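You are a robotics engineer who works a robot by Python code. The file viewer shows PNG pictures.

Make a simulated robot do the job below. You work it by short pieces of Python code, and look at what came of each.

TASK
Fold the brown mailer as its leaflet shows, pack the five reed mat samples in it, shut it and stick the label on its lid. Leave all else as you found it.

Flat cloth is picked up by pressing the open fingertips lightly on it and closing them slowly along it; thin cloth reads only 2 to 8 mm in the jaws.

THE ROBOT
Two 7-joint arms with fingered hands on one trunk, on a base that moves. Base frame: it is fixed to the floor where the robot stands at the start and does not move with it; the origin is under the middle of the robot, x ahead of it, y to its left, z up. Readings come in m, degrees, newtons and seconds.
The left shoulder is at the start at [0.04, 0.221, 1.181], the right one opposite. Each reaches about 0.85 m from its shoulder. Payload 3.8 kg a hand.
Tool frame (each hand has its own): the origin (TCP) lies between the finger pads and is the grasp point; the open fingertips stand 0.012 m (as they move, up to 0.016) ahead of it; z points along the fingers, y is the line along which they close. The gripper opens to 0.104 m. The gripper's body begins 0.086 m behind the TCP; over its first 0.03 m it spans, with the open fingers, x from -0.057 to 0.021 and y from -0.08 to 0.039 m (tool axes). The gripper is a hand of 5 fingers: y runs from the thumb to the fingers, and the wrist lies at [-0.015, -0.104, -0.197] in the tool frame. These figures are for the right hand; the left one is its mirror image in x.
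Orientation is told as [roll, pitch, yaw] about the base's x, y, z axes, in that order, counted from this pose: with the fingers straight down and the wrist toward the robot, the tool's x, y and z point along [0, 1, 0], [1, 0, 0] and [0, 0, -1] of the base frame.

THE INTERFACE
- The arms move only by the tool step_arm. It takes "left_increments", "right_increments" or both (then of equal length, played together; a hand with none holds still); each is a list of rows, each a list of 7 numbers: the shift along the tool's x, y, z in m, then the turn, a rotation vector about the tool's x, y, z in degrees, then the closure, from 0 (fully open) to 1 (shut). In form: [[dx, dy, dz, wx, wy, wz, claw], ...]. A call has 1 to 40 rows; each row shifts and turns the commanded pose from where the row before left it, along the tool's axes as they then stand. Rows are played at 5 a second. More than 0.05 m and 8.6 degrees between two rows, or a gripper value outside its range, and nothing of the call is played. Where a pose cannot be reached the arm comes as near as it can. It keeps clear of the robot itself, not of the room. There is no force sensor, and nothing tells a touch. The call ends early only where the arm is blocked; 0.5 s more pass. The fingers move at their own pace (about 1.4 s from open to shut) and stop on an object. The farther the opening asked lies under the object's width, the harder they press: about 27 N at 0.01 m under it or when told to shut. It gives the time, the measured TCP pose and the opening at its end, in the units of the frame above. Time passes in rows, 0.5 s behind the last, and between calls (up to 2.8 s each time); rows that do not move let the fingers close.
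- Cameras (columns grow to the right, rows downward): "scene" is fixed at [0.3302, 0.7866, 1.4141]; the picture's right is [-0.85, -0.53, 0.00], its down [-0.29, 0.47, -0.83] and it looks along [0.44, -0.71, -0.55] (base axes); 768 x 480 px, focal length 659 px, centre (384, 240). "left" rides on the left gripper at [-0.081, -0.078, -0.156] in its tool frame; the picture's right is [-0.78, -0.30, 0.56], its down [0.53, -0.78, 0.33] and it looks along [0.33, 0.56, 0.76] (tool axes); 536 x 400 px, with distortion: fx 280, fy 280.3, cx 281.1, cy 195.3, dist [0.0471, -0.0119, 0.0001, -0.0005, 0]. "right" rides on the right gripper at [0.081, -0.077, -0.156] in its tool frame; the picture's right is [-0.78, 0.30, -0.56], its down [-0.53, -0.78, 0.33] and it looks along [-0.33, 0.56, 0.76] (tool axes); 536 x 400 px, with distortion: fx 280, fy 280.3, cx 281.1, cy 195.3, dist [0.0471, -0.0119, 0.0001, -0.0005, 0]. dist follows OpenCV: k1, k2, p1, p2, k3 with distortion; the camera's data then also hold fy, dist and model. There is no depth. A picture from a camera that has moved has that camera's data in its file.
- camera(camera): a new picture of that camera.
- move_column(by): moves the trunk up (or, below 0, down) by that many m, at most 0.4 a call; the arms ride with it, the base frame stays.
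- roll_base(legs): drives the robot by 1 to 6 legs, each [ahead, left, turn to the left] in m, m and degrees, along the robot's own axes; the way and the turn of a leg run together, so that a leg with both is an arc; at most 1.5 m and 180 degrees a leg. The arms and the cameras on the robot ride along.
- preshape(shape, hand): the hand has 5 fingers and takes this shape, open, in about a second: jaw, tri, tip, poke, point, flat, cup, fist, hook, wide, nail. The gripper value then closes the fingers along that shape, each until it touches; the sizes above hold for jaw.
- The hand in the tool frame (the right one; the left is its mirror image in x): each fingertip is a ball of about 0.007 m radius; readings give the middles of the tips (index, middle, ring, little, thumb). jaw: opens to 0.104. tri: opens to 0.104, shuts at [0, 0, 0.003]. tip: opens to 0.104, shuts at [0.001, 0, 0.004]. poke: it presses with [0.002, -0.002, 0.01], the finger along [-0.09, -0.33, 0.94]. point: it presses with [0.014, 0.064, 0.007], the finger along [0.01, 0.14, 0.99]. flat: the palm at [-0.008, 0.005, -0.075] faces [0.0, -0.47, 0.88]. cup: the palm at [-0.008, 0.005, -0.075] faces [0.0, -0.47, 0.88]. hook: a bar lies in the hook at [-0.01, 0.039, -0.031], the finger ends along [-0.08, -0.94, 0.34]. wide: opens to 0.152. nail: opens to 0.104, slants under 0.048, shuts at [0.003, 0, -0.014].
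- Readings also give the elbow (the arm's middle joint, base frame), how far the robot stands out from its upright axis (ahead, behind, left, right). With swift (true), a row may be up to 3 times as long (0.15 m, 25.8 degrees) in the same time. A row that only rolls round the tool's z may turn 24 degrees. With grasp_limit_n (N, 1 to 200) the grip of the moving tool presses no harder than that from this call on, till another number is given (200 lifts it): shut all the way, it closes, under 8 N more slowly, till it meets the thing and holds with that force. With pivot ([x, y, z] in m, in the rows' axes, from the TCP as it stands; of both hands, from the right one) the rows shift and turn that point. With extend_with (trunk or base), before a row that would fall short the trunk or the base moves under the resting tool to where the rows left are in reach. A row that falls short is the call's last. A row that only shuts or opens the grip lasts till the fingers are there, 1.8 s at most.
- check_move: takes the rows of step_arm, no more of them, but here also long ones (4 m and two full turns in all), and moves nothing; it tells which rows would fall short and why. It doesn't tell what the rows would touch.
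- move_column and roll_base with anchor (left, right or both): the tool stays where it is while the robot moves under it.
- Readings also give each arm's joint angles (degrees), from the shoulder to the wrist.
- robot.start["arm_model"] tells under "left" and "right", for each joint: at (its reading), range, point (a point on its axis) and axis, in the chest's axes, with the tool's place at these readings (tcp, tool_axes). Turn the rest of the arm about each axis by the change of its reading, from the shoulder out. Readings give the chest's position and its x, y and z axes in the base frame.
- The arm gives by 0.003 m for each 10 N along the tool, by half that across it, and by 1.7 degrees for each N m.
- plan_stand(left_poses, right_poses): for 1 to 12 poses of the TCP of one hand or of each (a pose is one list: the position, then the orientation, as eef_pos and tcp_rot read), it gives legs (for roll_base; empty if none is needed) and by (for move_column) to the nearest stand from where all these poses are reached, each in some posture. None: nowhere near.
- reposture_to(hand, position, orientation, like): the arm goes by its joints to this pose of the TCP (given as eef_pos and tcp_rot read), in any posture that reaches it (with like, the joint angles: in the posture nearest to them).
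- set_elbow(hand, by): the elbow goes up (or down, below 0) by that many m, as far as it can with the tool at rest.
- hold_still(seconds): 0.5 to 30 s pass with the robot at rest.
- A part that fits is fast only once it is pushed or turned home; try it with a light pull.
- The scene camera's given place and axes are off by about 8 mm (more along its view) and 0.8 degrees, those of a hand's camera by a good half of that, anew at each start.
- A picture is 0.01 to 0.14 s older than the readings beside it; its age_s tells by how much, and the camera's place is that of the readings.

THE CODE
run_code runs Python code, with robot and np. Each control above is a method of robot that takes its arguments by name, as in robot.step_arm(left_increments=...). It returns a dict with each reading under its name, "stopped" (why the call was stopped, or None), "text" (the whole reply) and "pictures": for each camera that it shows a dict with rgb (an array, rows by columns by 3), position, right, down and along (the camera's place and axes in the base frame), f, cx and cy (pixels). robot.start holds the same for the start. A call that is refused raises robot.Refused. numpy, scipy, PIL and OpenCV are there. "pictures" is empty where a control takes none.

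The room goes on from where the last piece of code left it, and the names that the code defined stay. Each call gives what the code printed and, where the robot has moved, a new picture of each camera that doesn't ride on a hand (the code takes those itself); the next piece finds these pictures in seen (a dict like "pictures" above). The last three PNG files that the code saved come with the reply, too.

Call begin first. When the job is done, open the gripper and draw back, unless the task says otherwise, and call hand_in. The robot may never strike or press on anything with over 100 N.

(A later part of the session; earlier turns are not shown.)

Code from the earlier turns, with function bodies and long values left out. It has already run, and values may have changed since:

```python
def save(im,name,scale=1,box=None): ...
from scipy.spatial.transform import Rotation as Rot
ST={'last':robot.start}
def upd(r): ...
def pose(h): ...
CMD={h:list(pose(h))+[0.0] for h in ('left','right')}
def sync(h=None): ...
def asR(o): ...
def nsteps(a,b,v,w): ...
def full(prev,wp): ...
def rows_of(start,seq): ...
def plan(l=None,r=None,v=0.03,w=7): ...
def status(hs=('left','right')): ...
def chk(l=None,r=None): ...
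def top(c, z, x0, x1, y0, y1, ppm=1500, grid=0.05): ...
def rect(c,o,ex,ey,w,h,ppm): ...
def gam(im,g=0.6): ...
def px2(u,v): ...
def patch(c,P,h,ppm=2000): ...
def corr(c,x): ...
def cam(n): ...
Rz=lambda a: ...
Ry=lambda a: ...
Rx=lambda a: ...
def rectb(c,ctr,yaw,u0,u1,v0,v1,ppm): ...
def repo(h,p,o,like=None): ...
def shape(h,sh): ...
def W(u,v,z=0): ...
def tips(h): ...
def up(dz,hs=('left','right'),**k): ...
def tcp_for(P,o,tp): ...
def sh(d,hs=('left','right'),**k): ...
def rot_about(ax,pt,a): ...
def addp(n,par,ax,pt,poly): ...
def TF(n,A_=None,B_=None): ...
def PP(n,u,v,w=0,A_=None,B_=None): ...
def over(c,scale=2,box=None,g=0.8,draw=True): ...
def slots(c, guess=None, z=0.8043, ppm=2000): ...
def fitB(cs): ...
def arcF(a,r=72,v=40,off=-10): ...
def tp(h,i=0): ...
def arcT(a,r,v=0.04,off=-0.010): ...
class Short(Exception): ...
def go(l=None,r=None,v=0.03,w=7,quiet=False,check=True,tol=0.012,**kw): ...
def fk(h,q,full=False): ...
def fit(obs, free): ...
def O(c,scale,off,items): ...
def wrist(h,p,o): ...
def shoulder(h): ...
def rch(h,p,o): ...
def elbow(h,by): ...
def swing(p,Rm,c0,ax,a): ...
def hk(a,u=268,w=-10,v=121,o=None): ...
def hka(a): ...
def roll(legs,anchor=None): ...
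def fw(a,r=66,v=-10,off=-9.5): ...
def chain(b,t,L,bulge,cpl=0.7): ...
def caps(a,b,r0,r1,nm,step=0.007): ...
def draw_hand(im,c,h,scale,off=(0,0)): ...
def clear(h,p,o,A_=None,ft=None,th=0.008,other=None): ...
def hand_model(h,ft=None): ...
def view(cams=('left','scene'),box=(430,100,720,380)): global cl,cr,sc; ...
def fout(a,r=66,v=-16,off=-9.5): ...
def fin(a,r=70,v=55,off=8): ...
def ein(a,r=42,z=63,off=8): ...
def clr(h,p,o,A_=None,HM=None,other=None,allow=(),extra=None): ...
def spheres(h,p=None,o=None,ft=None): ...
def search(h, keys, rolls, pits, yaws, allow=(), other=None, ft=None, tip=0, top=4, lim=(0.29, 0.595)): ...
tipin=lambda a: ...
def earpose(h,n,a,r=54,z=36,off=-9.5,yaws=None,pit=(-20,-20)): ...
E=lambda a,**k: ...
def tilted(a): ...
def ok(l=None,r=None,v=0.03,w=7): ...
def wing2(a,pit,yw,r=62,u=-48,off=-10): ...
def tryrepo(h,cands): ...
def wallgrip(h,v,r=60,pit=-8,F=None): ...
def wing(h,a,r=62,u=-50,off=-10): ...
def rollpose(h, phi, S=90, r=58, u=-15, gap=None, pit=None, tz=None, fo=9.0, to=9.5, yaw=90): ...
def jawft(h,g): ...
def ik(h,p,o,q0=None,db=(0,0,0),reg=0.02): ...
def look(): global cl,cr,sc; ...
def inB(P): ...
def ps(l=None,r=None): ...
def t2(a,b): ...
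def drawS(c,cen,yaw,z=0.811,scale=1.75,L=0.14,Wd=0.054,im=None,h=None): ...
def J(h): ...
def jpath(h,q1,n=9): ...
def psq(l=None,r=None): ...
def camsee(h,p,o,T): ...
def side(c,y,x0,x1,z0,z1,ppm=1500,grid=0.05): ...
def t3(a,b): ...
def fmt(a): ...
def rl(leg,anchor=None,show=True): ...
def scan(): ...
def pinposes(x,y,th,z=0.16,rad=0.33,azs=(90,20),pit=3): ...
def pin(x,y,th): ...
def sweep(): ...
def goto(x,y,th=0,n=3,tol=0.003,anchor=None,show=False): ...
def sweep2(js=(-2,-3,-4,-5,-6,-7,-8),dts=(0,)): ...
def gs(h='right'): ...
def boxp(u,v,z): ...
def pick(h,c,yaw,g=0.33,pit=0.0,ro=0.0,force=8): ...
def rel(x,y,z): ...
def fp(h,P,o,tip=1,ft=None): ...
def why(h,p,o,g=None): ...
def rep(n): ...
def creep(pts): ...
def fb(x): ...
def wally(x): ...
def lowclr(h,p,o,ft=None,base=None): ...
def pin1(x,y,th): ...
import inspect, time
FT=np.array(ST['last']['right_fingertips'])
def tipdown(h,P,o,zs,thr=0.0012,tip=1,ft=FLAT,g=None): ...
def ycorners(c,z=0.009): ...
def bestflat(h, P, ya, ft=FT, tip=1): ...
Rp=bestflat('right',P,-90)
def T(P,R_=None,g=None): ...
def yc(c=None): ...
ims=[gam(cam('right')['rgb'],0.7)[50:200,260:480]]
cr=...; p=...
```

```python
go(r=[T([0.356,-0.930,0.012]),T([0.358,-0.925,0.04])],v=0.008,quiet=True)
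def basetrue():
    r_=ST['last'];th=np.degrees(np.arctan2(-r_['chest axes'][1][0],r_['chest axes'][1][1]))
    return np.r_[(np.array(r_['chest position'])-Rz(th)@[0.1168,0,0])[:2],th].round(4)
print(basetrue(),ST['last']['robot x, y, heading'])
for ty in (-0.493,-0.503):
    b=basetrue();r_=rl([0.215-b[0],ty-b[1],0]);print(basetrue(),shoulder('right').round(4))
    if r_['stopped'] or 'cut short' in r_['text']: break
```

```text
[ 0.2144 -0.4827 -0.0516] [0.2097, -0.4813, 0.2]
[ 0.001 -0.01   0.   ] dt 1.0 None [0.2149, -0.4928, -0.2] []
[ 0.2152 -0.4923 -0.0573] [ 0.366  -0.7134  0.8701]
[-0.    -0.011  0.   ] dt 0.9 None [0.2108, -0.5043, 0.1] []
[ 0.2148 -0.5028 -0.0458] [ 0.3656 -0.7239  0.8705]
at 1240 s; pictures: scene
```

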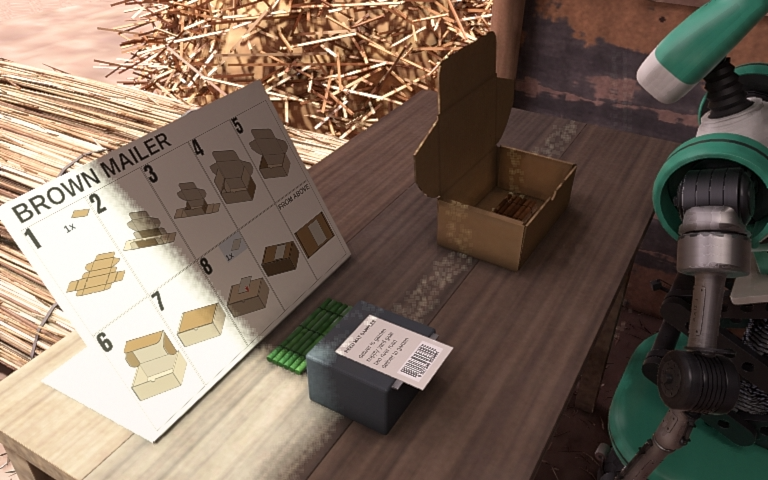

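```python
b=basetrue();r_=rl([0.2145-b[0],-0.513-b[1],0]);print(basetrue(),shoulder('right').round(4))
print(tips('right')[1].round(4),tp('right',1))
cr=cam('right');yc(cr);save(gam(top(cr,0.009,0.15,0.45,-1.12,-0.82,ppm=2000),0.7),'t.png')
```

```text
[-0.   -0.01  0.  ] dt 0.8 None [0.2162, -0.5143, -0.1] []
[ 0.2156 -0.5118 -0.0516] [ 0.3664 -0.7329  0.8695]
[ 0.3588 -0.9545  0.0397] [-0.0095  0.1057 -0.0198]
corners [[0.35, -0.983], [0.355, -1.013], [0.22, -1.038], [0.214, -1.008]] cen [ 0.2846 -1.0102] axis 10.5 [138.  31.] 2327
at 1241 s; pictures: scene, t.png
```

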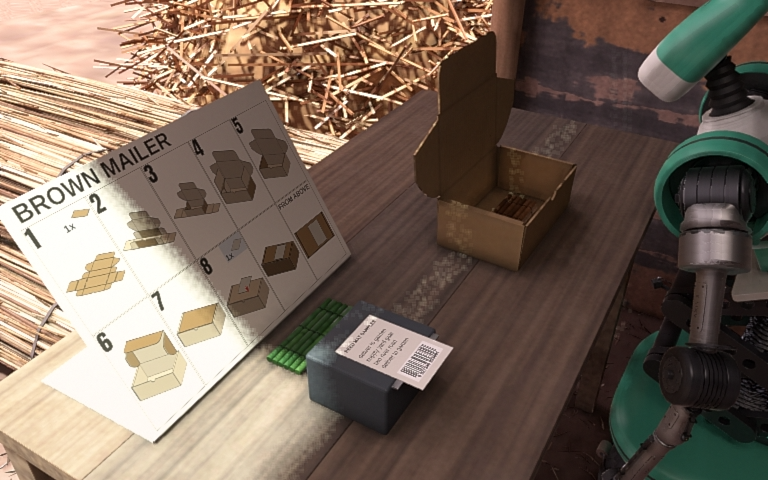

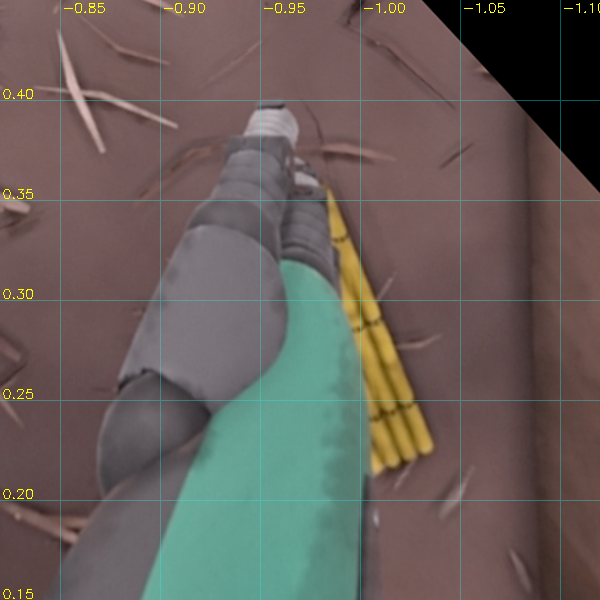

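```python
FT2=np.array(ST['last']['right_fingertips'])
Rp=bestflat('right',(0.352,-0.992,0.011),-90,FT2)
def T(P,R_=None,g=None):
    R_=Rp if R_ is None else R_
    return (fp('right',P,R_,1,FT2),R_,g)
for P in [(0.352,-0.992,0.013),(0.352,-0.992,0.012),(0.352,-0.992,0.011),(0.352,-0.992,0.010),(0.352,-0.995,0.011)]:
    print(P,rch('right',*T(P)[:2]),why('right',*T(P)[:2]))
go(r=[T([0.352,-0.992,0.024])],v=0.008,quiet=True);print(tips('right')[1].round(4),tp('right',1))
go(r=[T([0.352,-0.992,0.017])],v=0.004,quiet=True);print(tips('right')[1].round(4),tp('right',1))
go(r=[T([0.352,-0.992,0.012])],v=0.002,quiet=True);print(tips('right')[1].round(4),tp('right',1),J('right'))
cr=cam('right');save(gam(cr['rgb'],0.7),'r.png',3,(200,30,500,230))
```

```text
(0.352, -0.992, 0.013) 0.62 ok
(0.352, -0.992, 0.012) 0.621 ok
(0.352, -0.992, 0.011) 0.622 ok
(0.352, -0.992, 0.01) 0.623 ok
(0.352, -0.995, 0.011) 0.623 ok
[ 0.353  -0.9919  0.0233] [-0.0095  0.1057 -0.0198]
[ 0.3524 -0.9931  0.0172] [-0.0095  0.1057 -0.0198]
[ 0.3533 -0.9912  0.0124] [-0.0095  0.1057 -0.0198] [ 19.5  15.3   9.6  19.2  48.2 -17.2  36.5]
at 1244 s; pictures: scene, r.png
```

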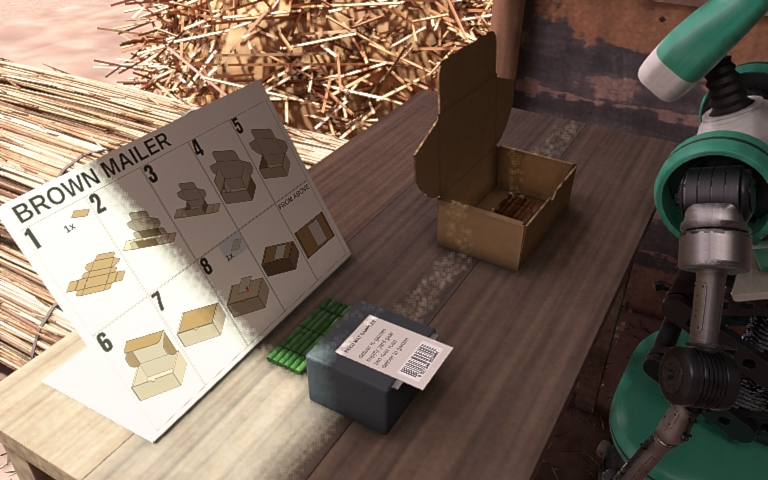

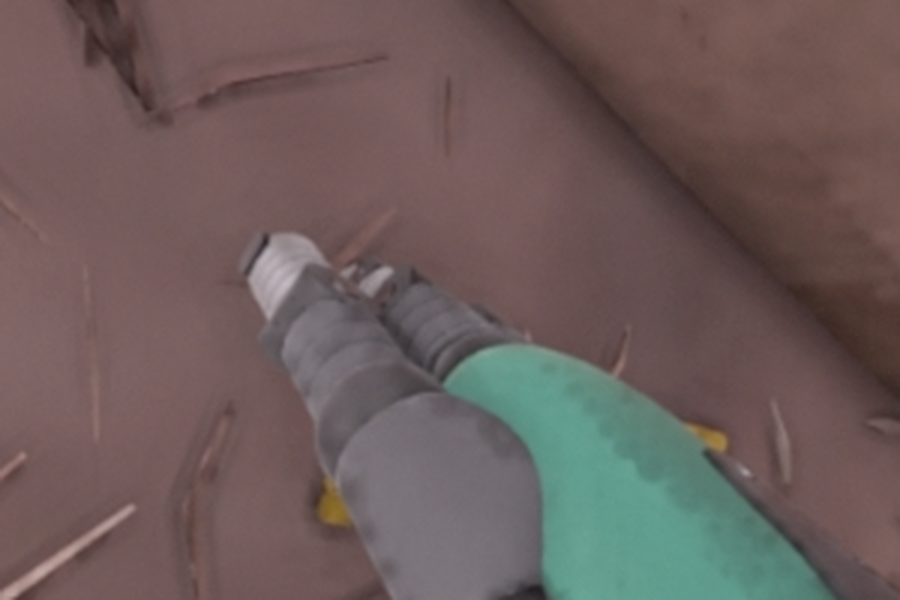

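```python
go(r=[T([0.352,-0.990,0.0105]),T([0.351,-0.984,0.0095]),T([0.345,-0.966,0.009])],v=0.002,quiet=True);print(tips('right')[1].round(4),tp('right',1),J('right'))
cr=cam('right');save(gam(top(cr,0.009,0.15,0.45,-1.12,-0.82,ppm=2000),0.7),'t.png')
```

```text
[ 0.3452 -0.9668  0.0104] [-0.0095  0.1057 -0.0198] [ 14.8  12.6   8.9  26.7  37.4 -17.5  48.8]
at 1248 s; pictures: scene, t.png
```

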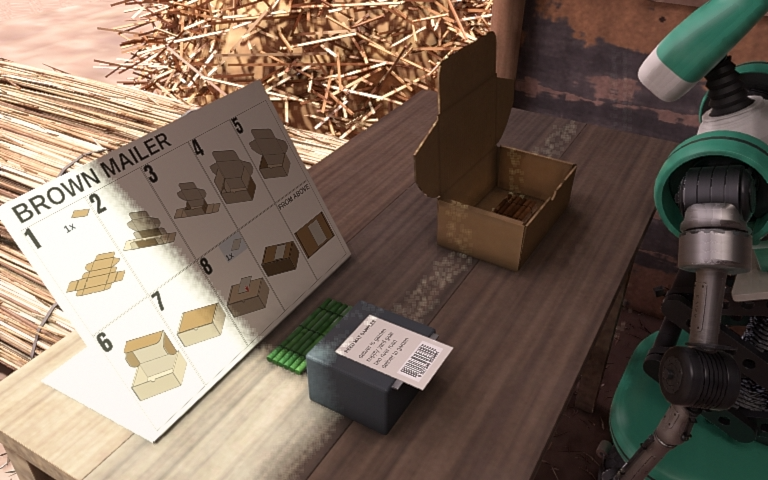

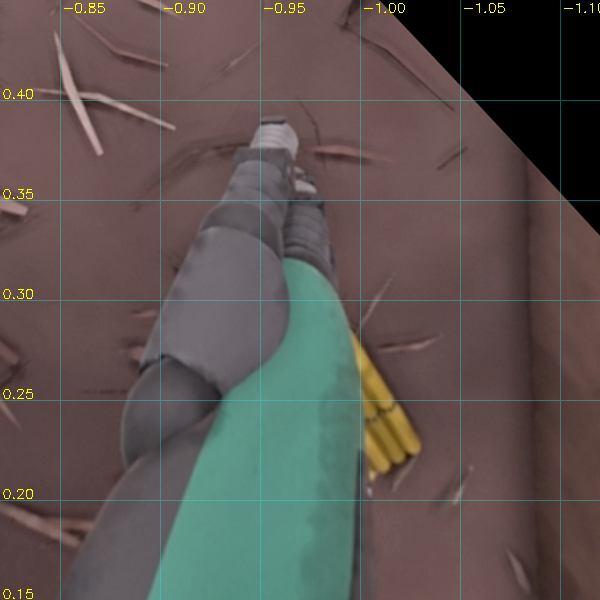

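```python
go(r=[T([0.347,-0.970,0.012]),T([0.347,-0.970,0.024]),T([0.321,-0.987,0.024])],v=0.006,quiet=True)
go(r=[T([0.321,-0.987,0.012])],v=0.003,quiet=True);print(tips('right')[1].round(4),tp('right',1),J('right'))
go(r=[T([0.321,-0.984,0.0105]),T([0.322,-0.975,0.009]),T([0.324,-0.960,0.0085]),T([0.324,-0.940,0.0085])],v=0.003,quiet=True);print(tips('right')[1].round(4),tp('right',1),J('right'))
go(r=[T([0.327,-0.944,0.012]),T([0.327,-0.944,0.03])],v=0.006,quiet=True)
Rl=bestflat('right',(0.38,-0.96,0.05),-130,FT2)
print(lowclr('right',*T([0.38,-0.96,0.05],Rl)[:2]))
go(r=[T([0.39,-0.95,0.06],Rl)],v=0.015,quiet=True)
cr=cam('right');yc(cr);save(gam(top(cr,0.009,0.15,0.45,-1.12,-0.82,ppm=2000),0.7),'t.png')
```

```text
[ 0.3204 -0.987   0.0134] [-0.0095  0.1057 -0.0198] [ 15.3  15.    8.7  21.4  54.  -15.7  32.4]
[ 0.3241 -0.9403  0.0089] [-0.0095  0.1057 -0.0198] [ 10.   10.8   5.7  31.8  31.4 -16.   58.2]
{'ball': (100, 'palm'), 'roll': (65, 'palm'), 'cover': (68, 'wrist'), 'wall': (107, 'thumb3')}
corners [[0.275, -0.899], [0.314, -0.94], [0.23, -1.02], [0.191, -0.979]] cen [ 0.2526 -0.9595] axis 43.8 [116.  56.] 5933
at 1259 s; pictures: scene, t.png
```

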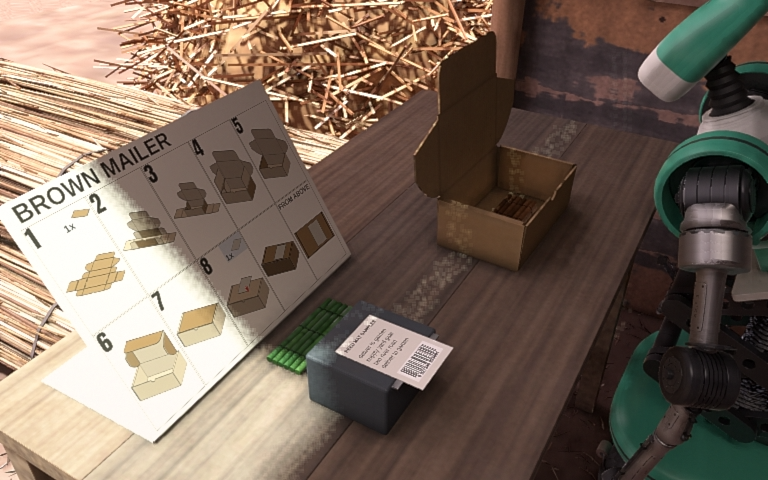

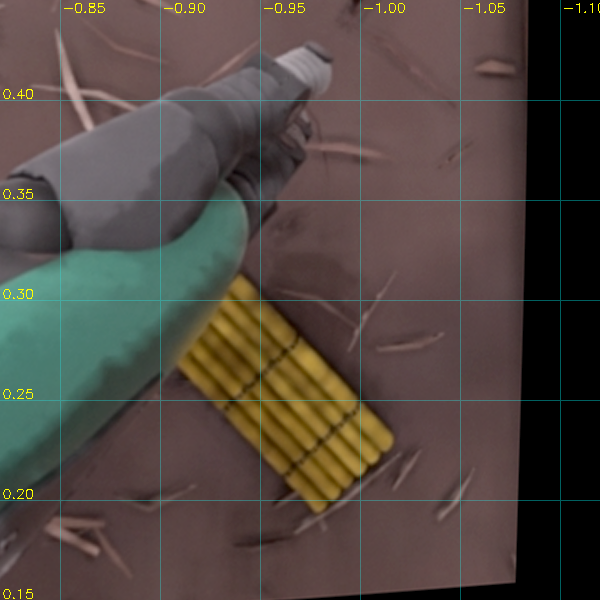

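```python
def U(a): return np.array([np.cos(np.radians(a)),np.sin(np.radians(a))])
def view(show=True):
    global cr
    Pv=rel(0.205,-0.42,0.08);Rv=bestflat('right',Pv,-140,FT2)
    go(r=[T(Pv,Rv)],v=0.02,quiet=True)
    cr=cam('right');b=yc(cr);c=b.mean(0)
    if show: save(gam(top(cr,0.009,0.12,0.42,c[1]-0.15,c[1]+0.15,ppm=1600),0.7),'t.png')
    return b
def stroke(cen,ax,s,dirs,side=-1,ya=-90,gap=0.009):
    P=np.array(cen)+s*U(ax)+(0.027+gap)*U(ax+90*side)
    R_=bestflat('right',[P[0],P[1],0.01],ya,FT2)
    zz=[z for z in (0.0085,0.0095,0.0105,0.0115,0.0125) if rch('right',*T([P[0],P[1],z],R_)[:2])<=0.621]
    if not zz: print('too far',P);return False
    wp=[];p=P.copy()
    for L,a in dirs:
        p=p+L*U(a);z=[z for z in (0.0085,0.0095,0.0105,0.0115,0.0125) if rch('right',*T([p[0],p[1],z],R_)[:2])<=0.6205 or z>0.012][0]
        wp.append(T([p[0],p[1],z],R_))
    cl=min(min(v[0] for v in lowclr('right',w[0],w[1]).values()) for w in wp)
    print('start',P.round(3),zz[0],'end',p.round(3),'clear',cl)
    if cl<12: return False
    t=tips('right')[1]
    go(r=[T([P[0],P[1],0.03],R_)],v=0.02,quiet=True);go(r=[T([P[0],P[1],zz[0]],R_)],v=0.004,quiet=True);print(' down',tips('right')[1].round(4),tp('right',1))
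    go(r=wp,v=0.003,quiet=True);print(' end',tips('right')[1].round(4),tp('right',1))
    q=p+0.004*U(ax+90*side)
    go(r=[T([q[0],q[1],0.013],R_),T([q[0],q[1],0.035],R_)],v=0.006,quiet=True)
    return True
if stroke((0.261,-0.950),44,0.0,[(0.008,134),(0.032,115)]): view()
```

```text
start [ 0.286 -0.976] 0.0115 end [ 0.267 -0.941] clear 31
 down [ 0.2879 -0.9749  0.0119] [-0.0095  0.1057 -0.0198]
 end [ 0.2678 -0.9408  0.0092] [-0.0095  0.1057 -0.0198]
corners [[0.271, -0.849], [0.31, -0.888], [0.208, -0.989], [0.169, -0.95]] cen [ 0.2395 -0.919 ] axis 45.0 [144.  56.] 7572
at 1270 s; pictures: scene, t.png
```

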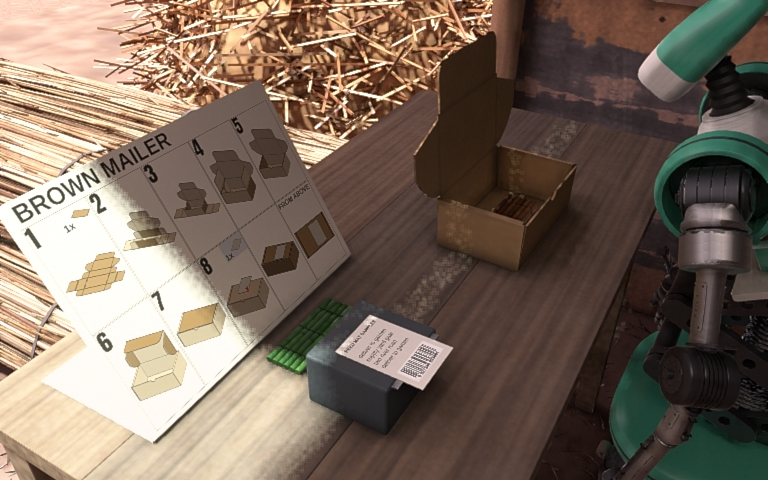

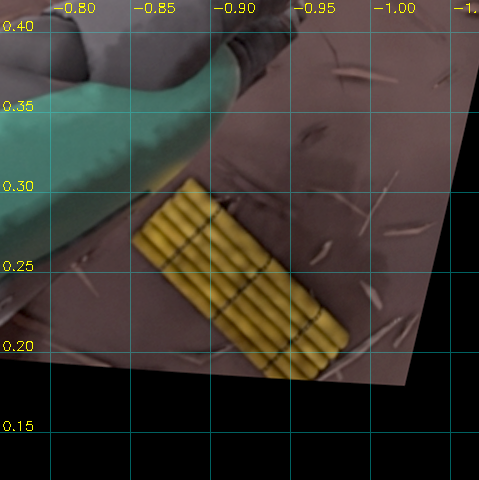

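```python
if stroke((0.2395,-0.919),45,-0.025,[(0.006,135),(0.05,105)]): b=view()
```

```text
start [ 0.247 -0.962] 0.0125 end [ 0.23 -0.91] clear 16
 down [ 0.2487 -0.9629  0.0126] [-0.0095  0.1057 -0.0198]
 end [ 0.2318 -0.9101  0.0083] [-0.0095  0.1057 -0.0198]
corners [[0.257, -0.81], [0.292, -0.854], [0.186, -0.936], [0.152, -0.891]] cen [ 0.2217 -0.8727] axis 37.9 [133.  56.] 6053
at 1283 s; pictures: scene, t.png
```

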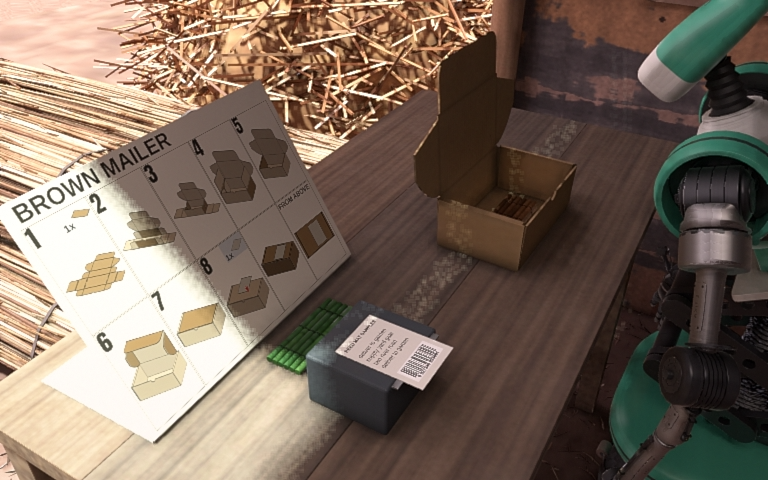

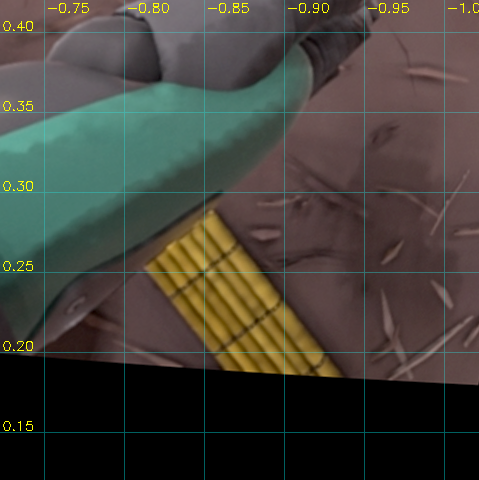

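```python
def hookat(cen,ax,s,side=-1,ya=-90,gap=0.009,R_=None,z=None):
    P=np.array(cen)+s*U(ax)+(0.027+gap)*U(ax+90*side)
    R_=bestflat('right',[P[0],P[1],0.01],ya,FT2) if R_ is None else R_
    zz=[z_ for z_ in (0.0085,0.0095,0.0105,0.0115,0.0125) if rch('right',*T([P[0],P[1],z_],R_)[:2])<=0.621]
    print(P.round(3),zz,lowclr('right',*T([P[0],P[1],0.009],R_)[:2]))
    if not zz: raise Exception('far')
    go(r=[T([P[0],P[1],0.03],R_)],v=0.02,quiet=True);go(r=[T([P[0],P[1],z or zz[0]],R_)],v=0.004,quiet=True);print(' down',tips('right')[1].round(4),tp('right',1),ST['last']['right_elbow'])
    return P,R_
def bmove(x,y):
    b=basetrue();d=Rz(-b[2])@[x-b[0],y-b[1],0];r_=rl([d[0],d[1],0],show=False)
    print('base',basetrue(),r_['stopped'],'tip',tips('right')[1].round(4),tp('right',1))
    if r_['stopped'] or 'cut short' in r_['text']: print(r_['text'][:300]);raise Exception('base stopped')
P,R_=hookat((0.218,-0.877),38,-0.04)
q=P+0.018*U(105);go(r=[T([q[0],q[1],0.0085],R_)],v=0.003,quiet=True);print(tips('right')[1].round(4),lowclr('right',*pose('right')))
bmove(0.2156,-0.49);bmove(0.217,-0.468);bmove(0.219,-0.448)
def unhook(dy=-0.004):
    t=tips('right')[1];R_=pose('right')[1]
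    go(r=[T(t+[0,dy,0.004],R_),T(t+[0,dy,0.03],R_)],v=0.006,quiet=True)
unhook()
def view(show=True,Pv=(0.15,-0.45,0.13),ya=-150):
    global cr
    Pv=rel(*Pv);Rv=bestflat('right',Pv,ya,FT2)
    go(r=[T(Pv,Rv)],v=0.02,quiet=True)
    cr=cam('right');b=yc(cr);c=b.mean(0)
    if show: save(gam(top(cr,0.009,c[0]-0.15,c[0]+0.15,c[1]-0.15,c[1]+0.15,ppm=1600),0.7),'t.png')
    return b
b=view()
```

```text
[ 0.209 -0.93 ] [0.0105, 0.0115, 0.0125] {'ball': (77, 'thumb1'), 'roll': (44, 'wrist'), 'cover': (50, 'wrist'), 'wall': (153, 'middle3')}
 down [ 0.2111 -0.9309  0.0102] [-0.0095  0.1057 -0.0198] [0.2909, -0.8161, 0.5977]
[ 0.2055 -0.9132  0.0086] {'ball': (63, 'thumb1'), 'roll': (31, 'wrist'), 'cover': (36, 'wrist'), 'wall': (170, 'middle3')}
base [ 0.217  -0.4916 -0.063 ] None tip [ 0.2077 -0.8923  0.0084] [-0.0095  0.1057 -0.0198]
base [ 0.2164 -0.4684 -0.0573] None tip [ 0.2078 -0.8692  0.0088] [-0.0095  0.1057 -0.0198]
base [ 0.2185 -0.4482 -0.0516] None tip [ 0.2093 -0.8495  0.0083] [-0.0095  0.1057 -0.0198]
corners [[0.224, -0.773], [0.249, -0.824], [0.145, -0.875], [0.12, -0.824]] cen [ 0.1843 -0.8239] axis 26.0 [116.  56.] 6254
at 1298 s; pictures: scene, t.png
```

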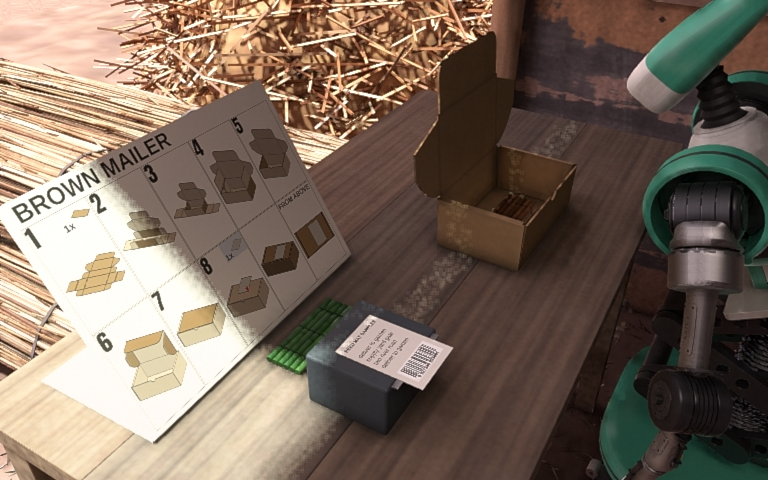

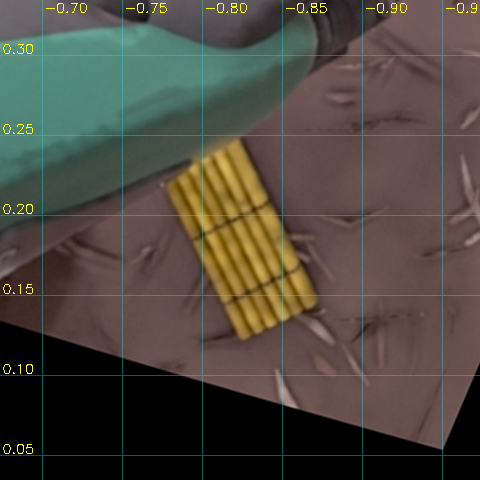

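```python
bmove(0.221,-0.43);bmove(0.221,-0.40);bmove(0.221,-0.375)
P,R_=hookat((0.196,-0.818),26,0.055,side=1,gap=0.011)
p=P+0.027*U(-64);p2=p+0.02*U(-78)
R2=bestflat('right',[p2[0],p2[1],0.01],-90,FT2)
go(r=[T([p[0],p[1],0.0085],R_),T([p2[0],p2[1],0.009],R2)],v=0.003,quiet=True);print(tips('right')[1].round(4),rch('right',*pose('right')))
cr=cam('right');yc(cr);save(gam(top(cr,0.009,0.05,0.35,-0.98,-0.68,ppm=1600),0.7),'t.png')
```

```text
base [ 0.2199 -0.4305 -0.0458] None tip [ 0.3665 -0.8806  0.1284] [-0.0095  0.1057 -0.0198]
base [ 0.2218 -0.3981 -0.0516] None tip [ 0.3678 -0.8482  0.1282] [-0.0095  0.1057 -0.0198]
base [ 0.2193 -0.3767 -0.0573] None tip [ 0.3677 -0.8263  0.1292] [-0.0095  0.1057 -0.0198]
[ 0.229 -0.76 ] [0.0085, 0.0095, 0.0105, 0.0115, 0.0125] {'ball': (50, 'thumb1'), 'roll': (21, 'wrist'), 'cover': (25, 'wrist'), 'wall': (323, 'middle3')}
 down [ 0.2282 -0.7596  0.0077] [-0.0095  0.1057 -0.0198] [0.2884, -0.6914, 0.602]
right [ 0.3111 -0.6865  0.0349] [-4.5, 29.0, -95.2] w 0.0001 err [ 0.0472  0.0206 -0.0186] rot err 9.0 J [23.9, 9.3, -38.6, 2.5, 48.2, 0.6, 83.7]
ngles: [23.9, 9.3, -38.6, 2.5, 48.2, 0.6, 83.7]
right_elbow: [0.3588, -0.6284, 0.5766]
right joints allow a turn about the tool's z of: [20.0, 0.0]
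trunk travel left (down, up): [-0.002, 0.454]
robot x, y, heading: [0.2218, -0.377, -0.2]
stands out: [0.364, 0.384, 0.453, 0.427]
chest position: [0.3385, -0.3785, 0.891]
chest axes: [[0.8586, 0.0, -0.5126], [0.0011, 1.0, 0.0017], [0.5126, -0.002, 0.8586]]
stopped in row 7 (right hand): the arm was blocked; the commanded pose is now the measured one
time_s: 1308.0
left_eef_pos: [0.36, 0.0018, 0.0908]
left_tcp_rot: [0.1, 26.1, -50.2]
left_grip_width: 0.0412
left_shape: jaw
left_fingertips: [[-0.0068, 0.0282, 0.004], [0.0109, 0.0285, 0.0038], [0.0271, 0.0284, 0.0009], [0.0416, 0.0301, -0.0117], [-0.0001, -0.0294, 0.0031]]
left_joint angles: [10.8
Traceback (most recent call last):
  File "code217", line 5, in <module>
    go(r=[T([p[0],p[1],0.0085],R_),T([p2[0],p2[1],0.009],R2)],v=0.003,quiet=True);print(tips('right')[1].round(4),rch('right',*pose('right')))
    ~~^^^^^^^^^^^^^^^^^^^^^^^^^^^^^^^^^^^^^^^^^^^^^^^^^^^^^^^^^^^^^^^^^^^^^^^^^^^
  File "code22", line 16, in go
    raise Short('stopped: %s %s'%(res['stopped'],bad))
Short: stopped: stopped in row 7 (right hand): the arm was blocked; the commanded pose is now the measured one ['right']
at 1308 s; pictures: scene
```

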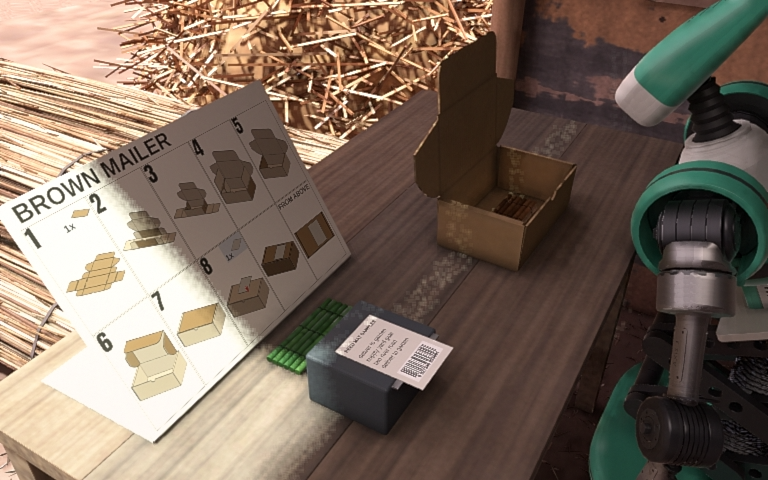

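```python
print(ST['last']['text'][:1500])
print(tips('right').round(4),lowclr('right',*pose('right')),rch('right',*pose('right')),basetrue())
cr=cam('right');save(gam(cr['rgb'],0.7),'r.png',1.6)
```

```text
time_s: 1308.0
left_eef_pos: [0.36, 0.0018, 0.0908]
left_tcp_rot: [0.1, 26.1, -50.2]
left_grip_width: 0.0412
left_shape: jaw
left_fingertips: [[-0.0068, 0.0282, 0.004], [0.0109, 0.0285, 0.0038], [0.0271, 0.0284, 0.0009], [0.0416, 0.0301, -0.0117], [-0.0001, -0.0294, 0.0031]]
left_joint angles: [10.8, 38.9, -46.5, 51.7, 100.7, -7.8, -92.2]
left_elbow: [0.3098, 0.0115, 0.6377]
right_eef_pos: [0.3111, -0.6865, 0.0349]
right_tcp_rot: [-4.5, 29.0, -95.2]
right_grip_width: 0.0001
right_shape: flat
right_fingertips: [[0.0124, 0.0971, -0.026], [-0.01, 0.1111, -0.0253], [-0.0319, 0.0969, -0.0242], [-0.0548, 0.0757, -0.0363], [0.0395, 0.0573, -0.0473]]
right_joint angles: [23.9, 9.3, -38.6, 2.5, 48.2, 0.6, 83.7]
right_elbow: [0.3588, -0.6284, 0.5766]
right joints allow a turn about the tool's z of: [20.0, 0.0]
trunk travel left (down, up): [-0.002, 0.454]
robot x, y, heading: [0.2218, -0.377, -0.2]
stands out: [0.364, 0.384, 0.453, 0.427]
chest position: [0.3385, -0.3785, 0.891]
chest axes: [[0.8586, 0.0, -0.5126], [0.0011, 1.0, 0.0017], [0.5126, -0.002, 0.8586]]
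stopped in row 7 (right hand): the arm was blocked; the commanded pose is now the measured one
[[ 0.3166 -0.7844  0.0096]
 [ 0.2932 -0.7951  0.0038]
 [ 0.2725 -0.781   0.0112]
 [ 0.2518 -0.7673  0.0336]
 [ 0.3475 -0.7616  0.0457]] {'ball': (35, 'wrist'), 'roll': (-5, 'wrist'), 'cover': (-5, 'wrist'), 'wall': (286, 'middle3')} 0.621 [ 0.2217 -0.3784 -0.063 ]
at 1308 s; pictures: r.png
```

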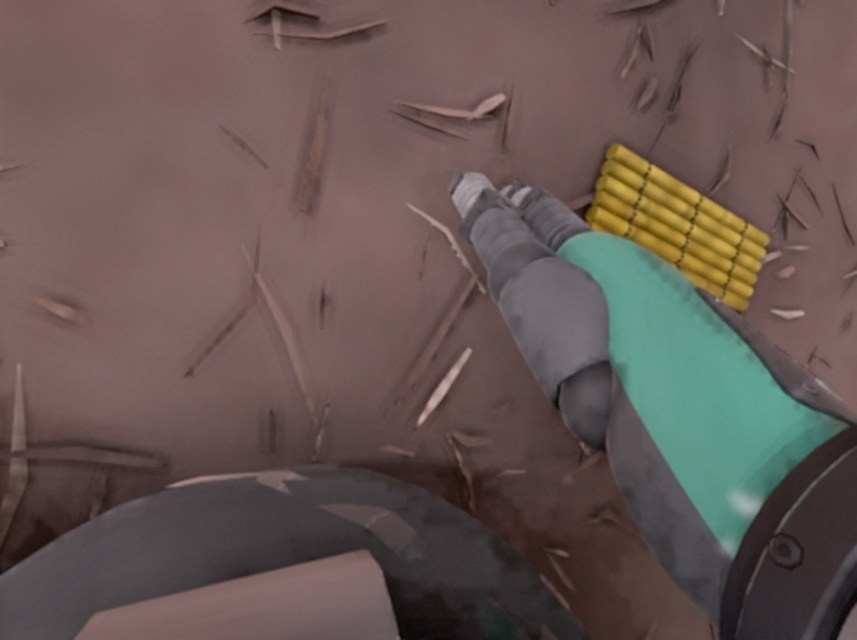

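```python
sync()
S=shoulder('right');p0,R0=pose('right')
wp=[]
for a in (1.5,3,4.5,6):
    Q=Rot.from_rotvec([-np.radians(a),0,0]).as_matrix();wp.append((S+Q@(p0-S),Q@R0,None))
    print(a,(wp[-1][0]+FT2[1]@wp[-1][1].T).round(3),lowclr('right',wp[-1][0],wp[-1][1]))
print(robot.check_move(right_increments=rows_of(CMD['right'],[[w[0],w[1],0.0] for w in wp]))['text'][:600])
for j4 in (2.5,6,10,14,18,25):
    q=np.array(J('right'));q[3]=j4;pp,RR=fk('right',q);print(j4,np.linalg.norm(wrist('right',pp,RR)-S).round(4),(pp+RR@FT2[1]).round(3))
```

```text
1.5 [ 0.294 -0.81   0.007] {'ball': (52, 'wrist'), 'roll': (12, 'wrist'), 'cover': (11, 'wrist'), 'wall': (263, 'middle3')}
3 [ 0.294 -0.833  0.013] {'ball': (69, 'wrist'), 'roll': (29, 'wrist'), 'cover': (27, 'wrist'), 'wall': (240, 'middle3')}
4.5 [ 0.294 -0.855  0.019] {'ball': (87, 'wrist'), 'roll': (47, 'wrist'), 'cover': (43, 'wrist'), 'wall': (218, 'middle3')}
6 [ 0.294 -0.878  0.026] {'ball': (104, 'wrist'), 'roll': (65, 'wrist'), 'cover': (59, 'wrist'), 'wall': (196, 'middle3')}
right hand would fall short: row 3 (row 3: the arm is stretched; short by 0.012 m and 1.0 degrees; no clear posture reaches the last pose from here; with extend_with the robot looks for a place from which the rows are in reach)
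right fingertips at the last pose, as now bent (base frame): [[0.261, -0.867, 0.027], [0.239, -0.879, 0.023], [0.217, -0.865, 0.032], [0.198, -0.852, 0.056], [0.296, -0.844, 0.06]]
2.5 0.6208 [ 0.292 -0.787  0.002]
6 0.6219 [ 0.32  -0.764 -0.006]
10 0.6224 [ 0.352 -0.738 -0.013]
14 0.6222 [ 0.385 -0.712 -0.017]
18 0.6213 [ 0.417 -0.686 -0.018]
25 0.6178 [ 0.473 -0.639 -0.012]
at 1308 s; pictures: scene
```

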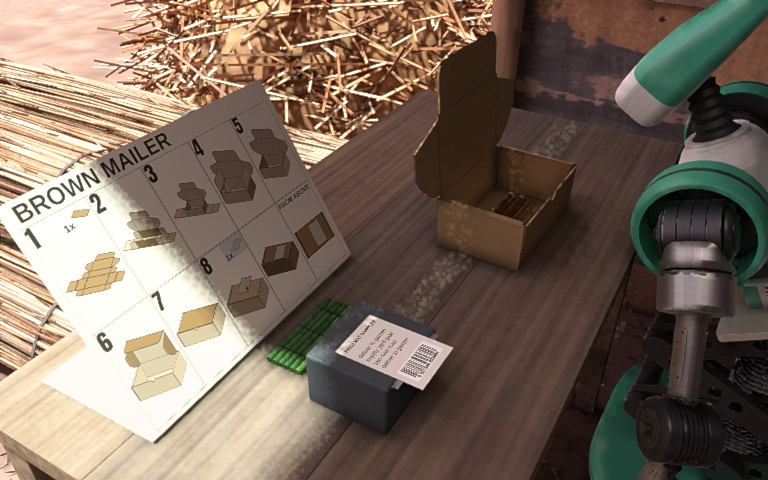

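```python
print(robot.check_move(right_increments=[[0,0,0,0,0,0,0]])['text'][:900])
r_=robot.check_move(right_increments=[[0,0,0,0,0,0,0]]);print(r_.keys())
r_=upd(robot.hold_still(seconds=0.5));print(r_['text'][r_['text'].find('right_eef'):][:700])
```

```text
every row is in reach
right fingertips at the last pose, as now bent (base frame): [[0.258, -0.776, 0.014], [0.236, -0.787, 0.009], [0.214, -0.774, 0.019], [0.196, -0.763, 0.045], [0.293, -0.757, 0.049]]
dict_keys(['stopped', 'text', 'every row is in reach', 'right fingertips at the last pose, as now bent (base frame)', 'pictures'])
right_eef_pos: [0.2535, -0.6822, 0.0504]
right_tcp_rot: [-11.7, 34.7, -98.1]
right_grip_width: 0.0961
right_shape: flat
right_fingertips: [[0.0119, 0.096, -0.0254], [-0.0063, 0.1071, -0.021], [-0.0319, 0.0969, -0.0242], [-0.0548, 0.0757, -0.0363], [0.0395, 0.0573, -0.0473]]
right_joint angles: [11.8, 19.2, -41.0, 24.0, 53.3, -8.8, 82.2]
right_elbow: [0.3034, -0.6776, 0.5961]
trunk travel left (down, up): [-0.002, 0.454]
robot x, y, heading: [0.2192, -0.3761, -0.0]
stands out: [0.362, 0.384, 0.453, 0.415]
chest position: [0.3378, -0.3759, 0.8923]
chest axes: [[0.8601, -0.0011, -0.51], [0.0011, 1.0, -0.0003], [0.51, -0.0003, 0.8602]]
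at 1308 s; pictures: scene
```

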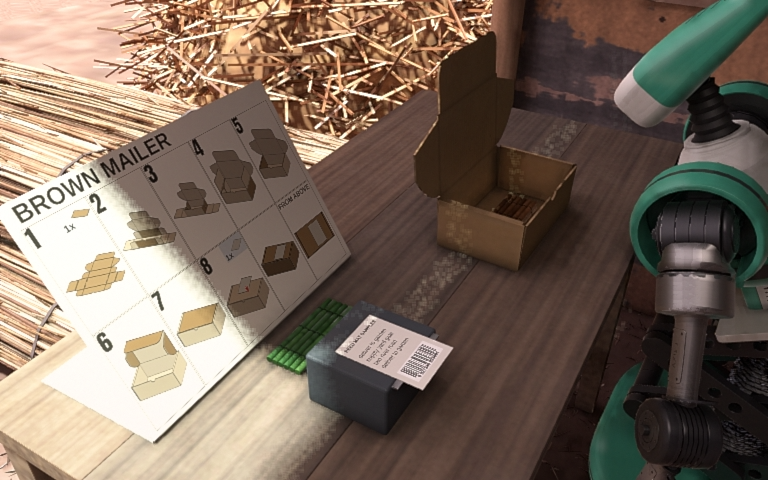

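```python
sync();t=tips('right')[1];R0=pose('right')[1];print(t.round(4),lowclr('right',*pose('right')))
FT2=np.array(ST['last']['right_fingertips'])
go(r=[T(t+[0.002,0.0,0.012],R0),T(t+[0.004,-0.01,0.035],R0)],v=0.004)
shape('right','flat');FT2=np.array(ST['last']['right_fingertips']);print(FT2)
b=view()
print(J('right'))
```

```text
[ 0.1493 -0.6491  0.0489] {'ball': (-56, 'middle3'), 'roll': (14, 'little2'), 'cover': (52, 'little3'), 'wall': (246, 'wrist')}
right [ 0.244  -0.6897  0.0849] [-11.8, 35.2, -98.1] w 0.0961 err [-0.0135  0.0025 -0.0005] rot err 99.7 J [-3.9, 25.5, -26.4, 49.9, 27.6, -18.5, 99.8]
.0969, -0.0242], [-0.0548, 0.0757, -0.0363], [0.0395, 0.0573, -0.0473]]
right_joint angles: [-3.9, 25.5, -26.4, 49.9, 27.6, -18.5, 99.8]
right_elbow: [0.2422, -0.7141, 0.6345]
right joints allow a turn about the tool's z of: [50.0, -40.0]
trunk travel left (down, up): [-0.002, 0.454]
robot x, y, heading: [0.2191, -0.3761, -0.0]
stands out: [0.362, 0.384, 0.452, 0.413]
chest position: [0.3377, -0.3761, 0.8924]
chest axes: [[0.8603, -0.0009, -0.5097], [0.0011, 1.0, 0.0], [0.5097, -0.0005, 0.8603]]
time_s: 1311.2
left_eef_pos: [0.3596, 0.0026, 0.0905]
left_tcp_rot: [-0.1, 26.2, -50.2]
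left_grip_width: 0.0412
left_shape: jaw
left_fingertips: [[-0.0068, 0.0282, 0.004], [0.0109, 0.0285, 0.0038], [0.0271, 0.0284, 0.0009], [0.0416, 0.0301, -0.0117], [-0.0001, -0.0294, 0.0031]]
left_joint angles: [1
Traceback (most recent call last):
  File "code221", line 3, in <module>
    go(r=[T(t+[0.002,0.0,0.012],R0),T(t+[0.004,-0.01,0.035],R0)],v=0.004)
    ~~^^^^^^^^^^^^^^^^^^^^^^^^^^^^^^^^^^^^^^^^^^^^^^^^^^^^^^^^^^^^^^^^^^^
  File "code22", line 16, in go
    raise Short('stopped: %s %s'%(res['stopped'],bad))
Short: stopped: None ['right']
at 1311 s; pictures: scene
```

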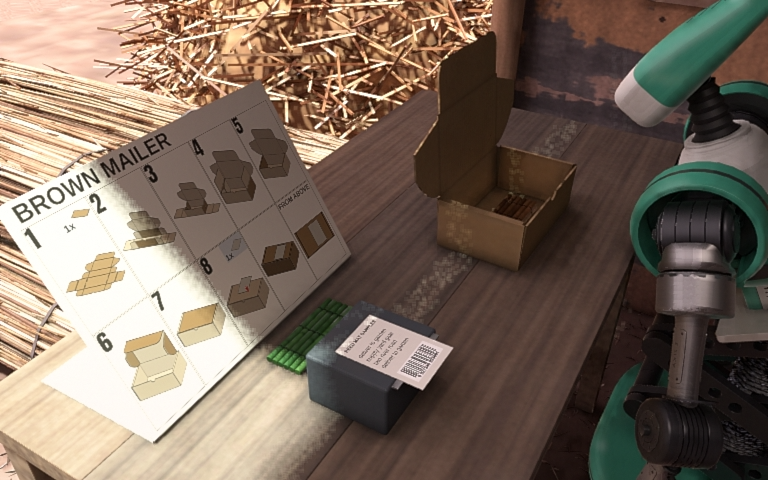

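```python
R0=np.array([[0,1,0],[1,0,0],[0,0,-1.0]])
import types,dis
used={}
def gl(co):
    s={i.argval for i in dis.get_instructions(co) if i.opname=='LOAD_GLOBAL'}
    for c in co.co_consts:
        if isinstance(c,types.CodeType): s|=gl(c)
    return s
for n,f in list(globals().items()):
    if isinstance(f,types.FunctionType) and f.__globals__ is globals():
        for g_ in gl(f.__code__):
            if g_ in globals() and not isinstance(globals()[g_],(types.FunctionType,types.ModuleType,type)): used.setdefault(g_,[]).append(n)
print({k:v[:4] for k,v in used.items()})
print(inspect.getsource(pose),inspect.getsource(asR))
sync();status(['right']);print(tips('right').round(4),lowclr('right',*pose('right')))
print(robot.check_move(right_increments=[[0,0,0,0,0,0,0]])['text'][:900])
```

```text
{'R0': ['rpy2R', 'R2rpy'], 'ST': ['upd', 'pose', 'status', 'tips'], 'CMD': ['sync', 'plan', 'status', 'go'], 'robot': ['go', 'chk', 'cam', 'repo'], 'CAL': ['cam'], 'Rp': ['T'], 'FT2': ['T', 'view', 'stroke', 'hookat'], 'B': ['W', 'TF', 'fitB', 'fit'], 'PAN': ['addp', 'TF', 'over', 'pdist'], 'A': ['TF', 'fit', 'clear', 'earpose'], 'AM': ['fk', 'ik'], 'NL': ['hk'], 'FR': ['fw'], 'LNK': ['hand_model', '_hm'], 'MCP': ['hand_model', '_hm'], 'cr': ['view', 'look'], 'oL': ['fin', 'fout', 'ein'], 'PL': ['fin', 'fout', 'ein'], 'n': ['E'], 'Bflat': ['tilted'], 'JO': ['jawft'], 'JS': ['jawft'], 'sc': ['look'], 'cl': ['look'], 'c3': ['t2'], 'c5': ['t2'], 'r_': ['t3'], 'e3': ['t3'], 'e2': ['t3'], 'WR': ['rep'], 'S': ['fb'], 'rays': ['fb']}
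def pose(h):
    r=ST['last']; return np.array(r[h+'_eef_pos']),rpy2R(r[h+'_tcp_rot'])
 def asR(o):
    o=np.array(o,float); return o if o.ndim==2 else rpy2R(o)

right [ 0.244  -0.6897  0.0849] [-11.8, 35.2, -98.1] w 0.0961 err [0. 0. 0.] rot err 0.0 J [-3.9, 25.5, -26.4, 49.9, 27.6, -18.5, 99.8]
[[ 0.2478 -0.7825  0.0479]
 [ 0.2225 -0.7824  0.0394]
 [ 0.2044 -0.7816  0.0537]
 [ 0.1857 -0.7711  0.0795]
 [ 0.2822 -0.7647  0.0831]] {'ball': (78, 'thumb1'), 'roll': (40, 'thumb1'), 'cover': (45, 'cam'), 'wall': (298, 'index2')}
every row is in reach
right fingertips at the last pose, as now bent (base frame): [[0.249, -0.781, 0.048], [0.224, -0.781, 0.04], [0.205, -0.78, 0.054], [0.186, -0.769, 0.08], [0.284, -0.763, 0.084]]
at 1311 s; pictures: scene
```

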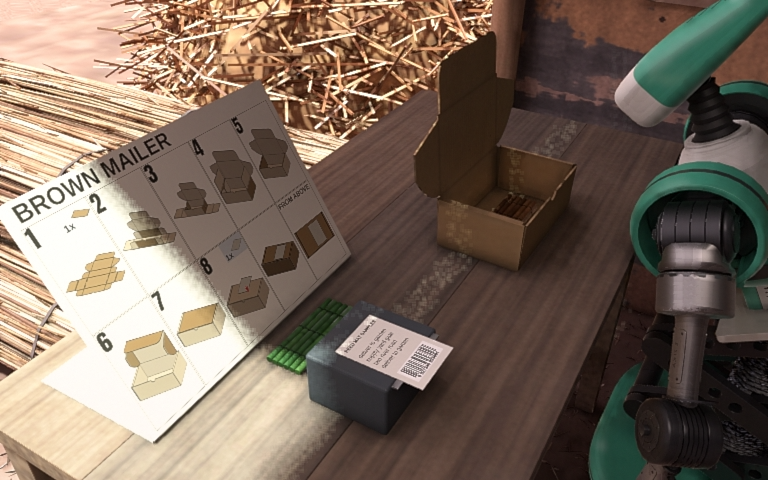

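```python
shape('right','flat');FT2=np.array(ST['last']['right_fingertips']);print(FT2,ST['last']['right_grip_width'])
b=view(Pv=(0.17,-0.45,0.13),ya=-150);print(J('right'),ST['last']['right_elbow'])
```

```text
[[ 0.0119  0.096  -0.0254]
 [-0.0116  0.1037 -0.0154]
 [-0.0319  0.0969 -0.0242]
 [-0.0548  0.0757 -0.0363]
 [ 0.0395  0.0573 -0.0473]] 0.0961
corners [[0.218, -0.801], [0.238, -0.853], [0.101, -0.907], [0.081, -0.854]] cen [ 0.1595 -0.8537] axis 21.4 [147.  56.] 7816
[-13.9   9.6  14.3  84.4  13.6 -30.4 135.8] [0.1939, -0.6523, 0.647]
at 1315 s; pictures: scene, t.png
```

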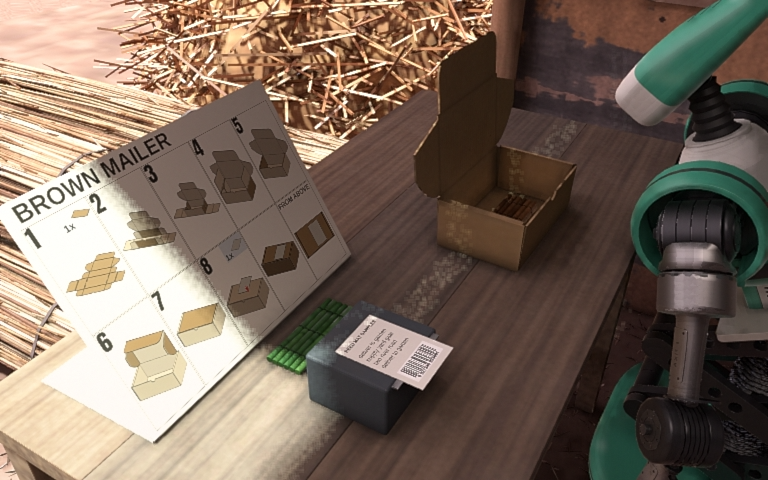

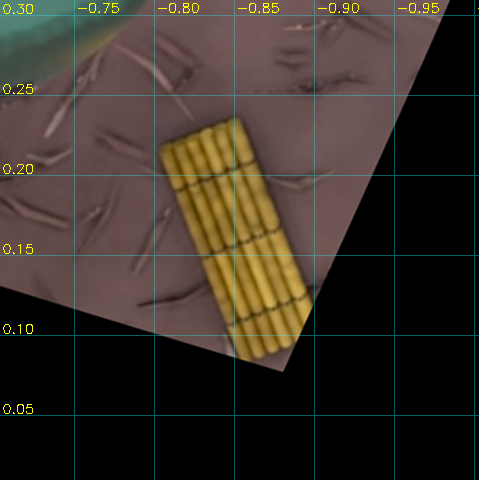

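```python
go(r=[T(rel(0.15,-0.44,0.06),bestflat('right',rel(0.15,-0.44,0.06),-110,FT2))],v=0.015)
print(ST['last']['right_elbow'])
for y in (-0.38,-0.45,-0.49):
    print(y,[(th,pin1(0.219,y,th)) for th in (0,-4,-7,-10,-13)])
for P in [(-0.04,-0.37),(-0.06,-0.35),(-0.075,-0.335),(-0.09,-0.31),(-0.10,-0.28)]:
    Pw=rel(P[0],P[1],0.011)
    for ya in (-60,-90,-120):
        R_=bestflat('right',Pw,ya,FT);p=fp('right',Pw,R_,1,FT);q,e,m=ik('right',p,R_,[8,19,-20,25,40,-10,70])
        print(P,ya,rch('right',p,R_),why('right',p,R_)[:50],{k:v for k,v in lowclr('right',p,R_,FT).items() if k!='wall'},q.round())
```

```text
right [ 0.4084 -0.7295  0.1084] [5.4, 34.9, -106.7] w 0.0961 err [-0.      0.0008  0.0013] rot err 0.3 J [-2.6, 25.2, -11.8, 61.3, 24.5, -22.6, 111.7]
[0.2487, -0.7163, 0.6335]
-0.38 [(0, (0.22, -0.38, 0.0, 0.0)), (-4, (0.22, -0.38, 0.0, 0.0)), (-7, None), (-10, None), (-13, None)]
-0.45 [(0, None), (-4, None), (-7, None), (-10, None), (-13, None)]
-0.49 [(0, None), (-4, None), (-7, None), (-10, None), (-13, None)]
(-0.04, -0.37) -60 0.62 (row 1: the arm would meet the robot's body; short {'ball': (26, 'cam'), 'roll': (10, 'cam'), 'cover': (-24, 'cam')} [ 10.  18. -48.  21.  64. -14.  47.]
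(-0.04, -0.37) -90 0.62 (row 1: the arm would meet the robot's body; short {'ball': (58, 'thumb1'), 'roll': (24, 'cam'), 'cover': (20, 'cam')} [  9.  16. -32.  21.  75. -11.  51.]
(-0.04, -0.37) -120 0.62 (row 1: the arm would meet the robot's body; short {'ball': (63, 'thumb1'), 'roll': (26, 'wrist'), 'cover': (33, 'wrist')} [  7.  12. -11.  21.  82. -10.  53.]
(-0.06, -0.35) -60 0.622 (row 1: the arm would meet the robot's body; short {'ball': (19, 'cam'), 'roll': (13, 'cam'), 'cover': (-33, 'cam')} [ 10.  15. -45.  18.  68. -14.  40.]
(-0.06, -0.35) -90 0.622 (row 1: the arm would meet the robot's body; short {'ball': (49, 'cam'), 'roll': (15, 'cam'), 'cover': (7, 'cam')} [  8.  12. -26.  18.  77. -12.  42.]
(-0.06, -0.35) -120 0.622 (row 1: the arm would meet the robot's body; short {'ball': (59, 'thumb1'), 'roll': (24, 'wrist'), 'cover': (29, 'wrist')} [  7.   9.  -3.  18.  83. -11.  43.]
(-0.075, -0.335) -60 0.623 (row 1: the arm would meet the robot's body; short {'ball': (16, 'cam'), 'roll': (14, 'cam'), 'cover': (-37, 'cam')} [ 10.  11. -38.  13.  70. -14.  30.]
(-0.075, -0.335) -90 0.623 (row 1: the arm would meet the robot's body; short {'ball': (41, 'cam'), 'roll': (11, 'cam'), 'cover': (-1, 'cam')} [  9.   9. -17.  13.  78. -13.  31.]
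(-0.075, -0.335) -120 0.623 (row 1: the arm would meet the robot's body; short {'ball': (57, 'thumb1'), 'roll': (24, 'wrist'), 'cover': (29, 'wrist')} [  9.   6.   9.  13.  82. -12.  32.]
(-0.09, -0.31) -60 0.624 (row 1: the arm would meet the robot's body; short {'ball': (12, 'cam'), 'roll': (17, 'cam'), 'cover': (-43, 'cam')} [ 10.   9. -36.  12.  70. -14.  28.]
(-0.09, -0.31) -90 0.624 (row 1: the arm would meet the robot's body; short {'ball': (30, 'cam'), 'roll': (7, 'cam'), 'cover': (-15, 'cam')} [  9.   8. -22.  12.  85. -12.  30.]
(-0.09, -0.31) -120 0.624 (row 1: the arm would meet the robot's body; short {'ball': (53, 'thumb1'), 'roll': (21, 'wrist'), 'cover': (24, 'wrist')} [  9.   5.   3.  12.  89. -12.  30.]
(-0.1, -0.28) -60 0.625 (row 1: the arm would meet the robot's body; short {'ball': (10, 'cam'), 'roll': (21, 'cam'), 'cover': (-47, 'cam')} [  9.   8. -38.  12.  72. -13.  28.]
(-0.1, -0.28) -90 0.625 (row 1: the arm would meet the robot's body; short {'ball': (18, 'cam'), 'roll': (10, 'cam'), 'cover': (-31, 'cam')} [  8.   6. -22.  12.  84. -12.  29.]
(-0.1, -0.28) -120 0.625 (row 1: the arm would meet the robot's body; short {'ball': (46, 'thumb1'), 'roll': (17, 'wrist'), 'cover': (16, 'cam')} [  8.   4.  -2.  12.  94. -11.  30.]
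at 1317 s; pictures: scene
```

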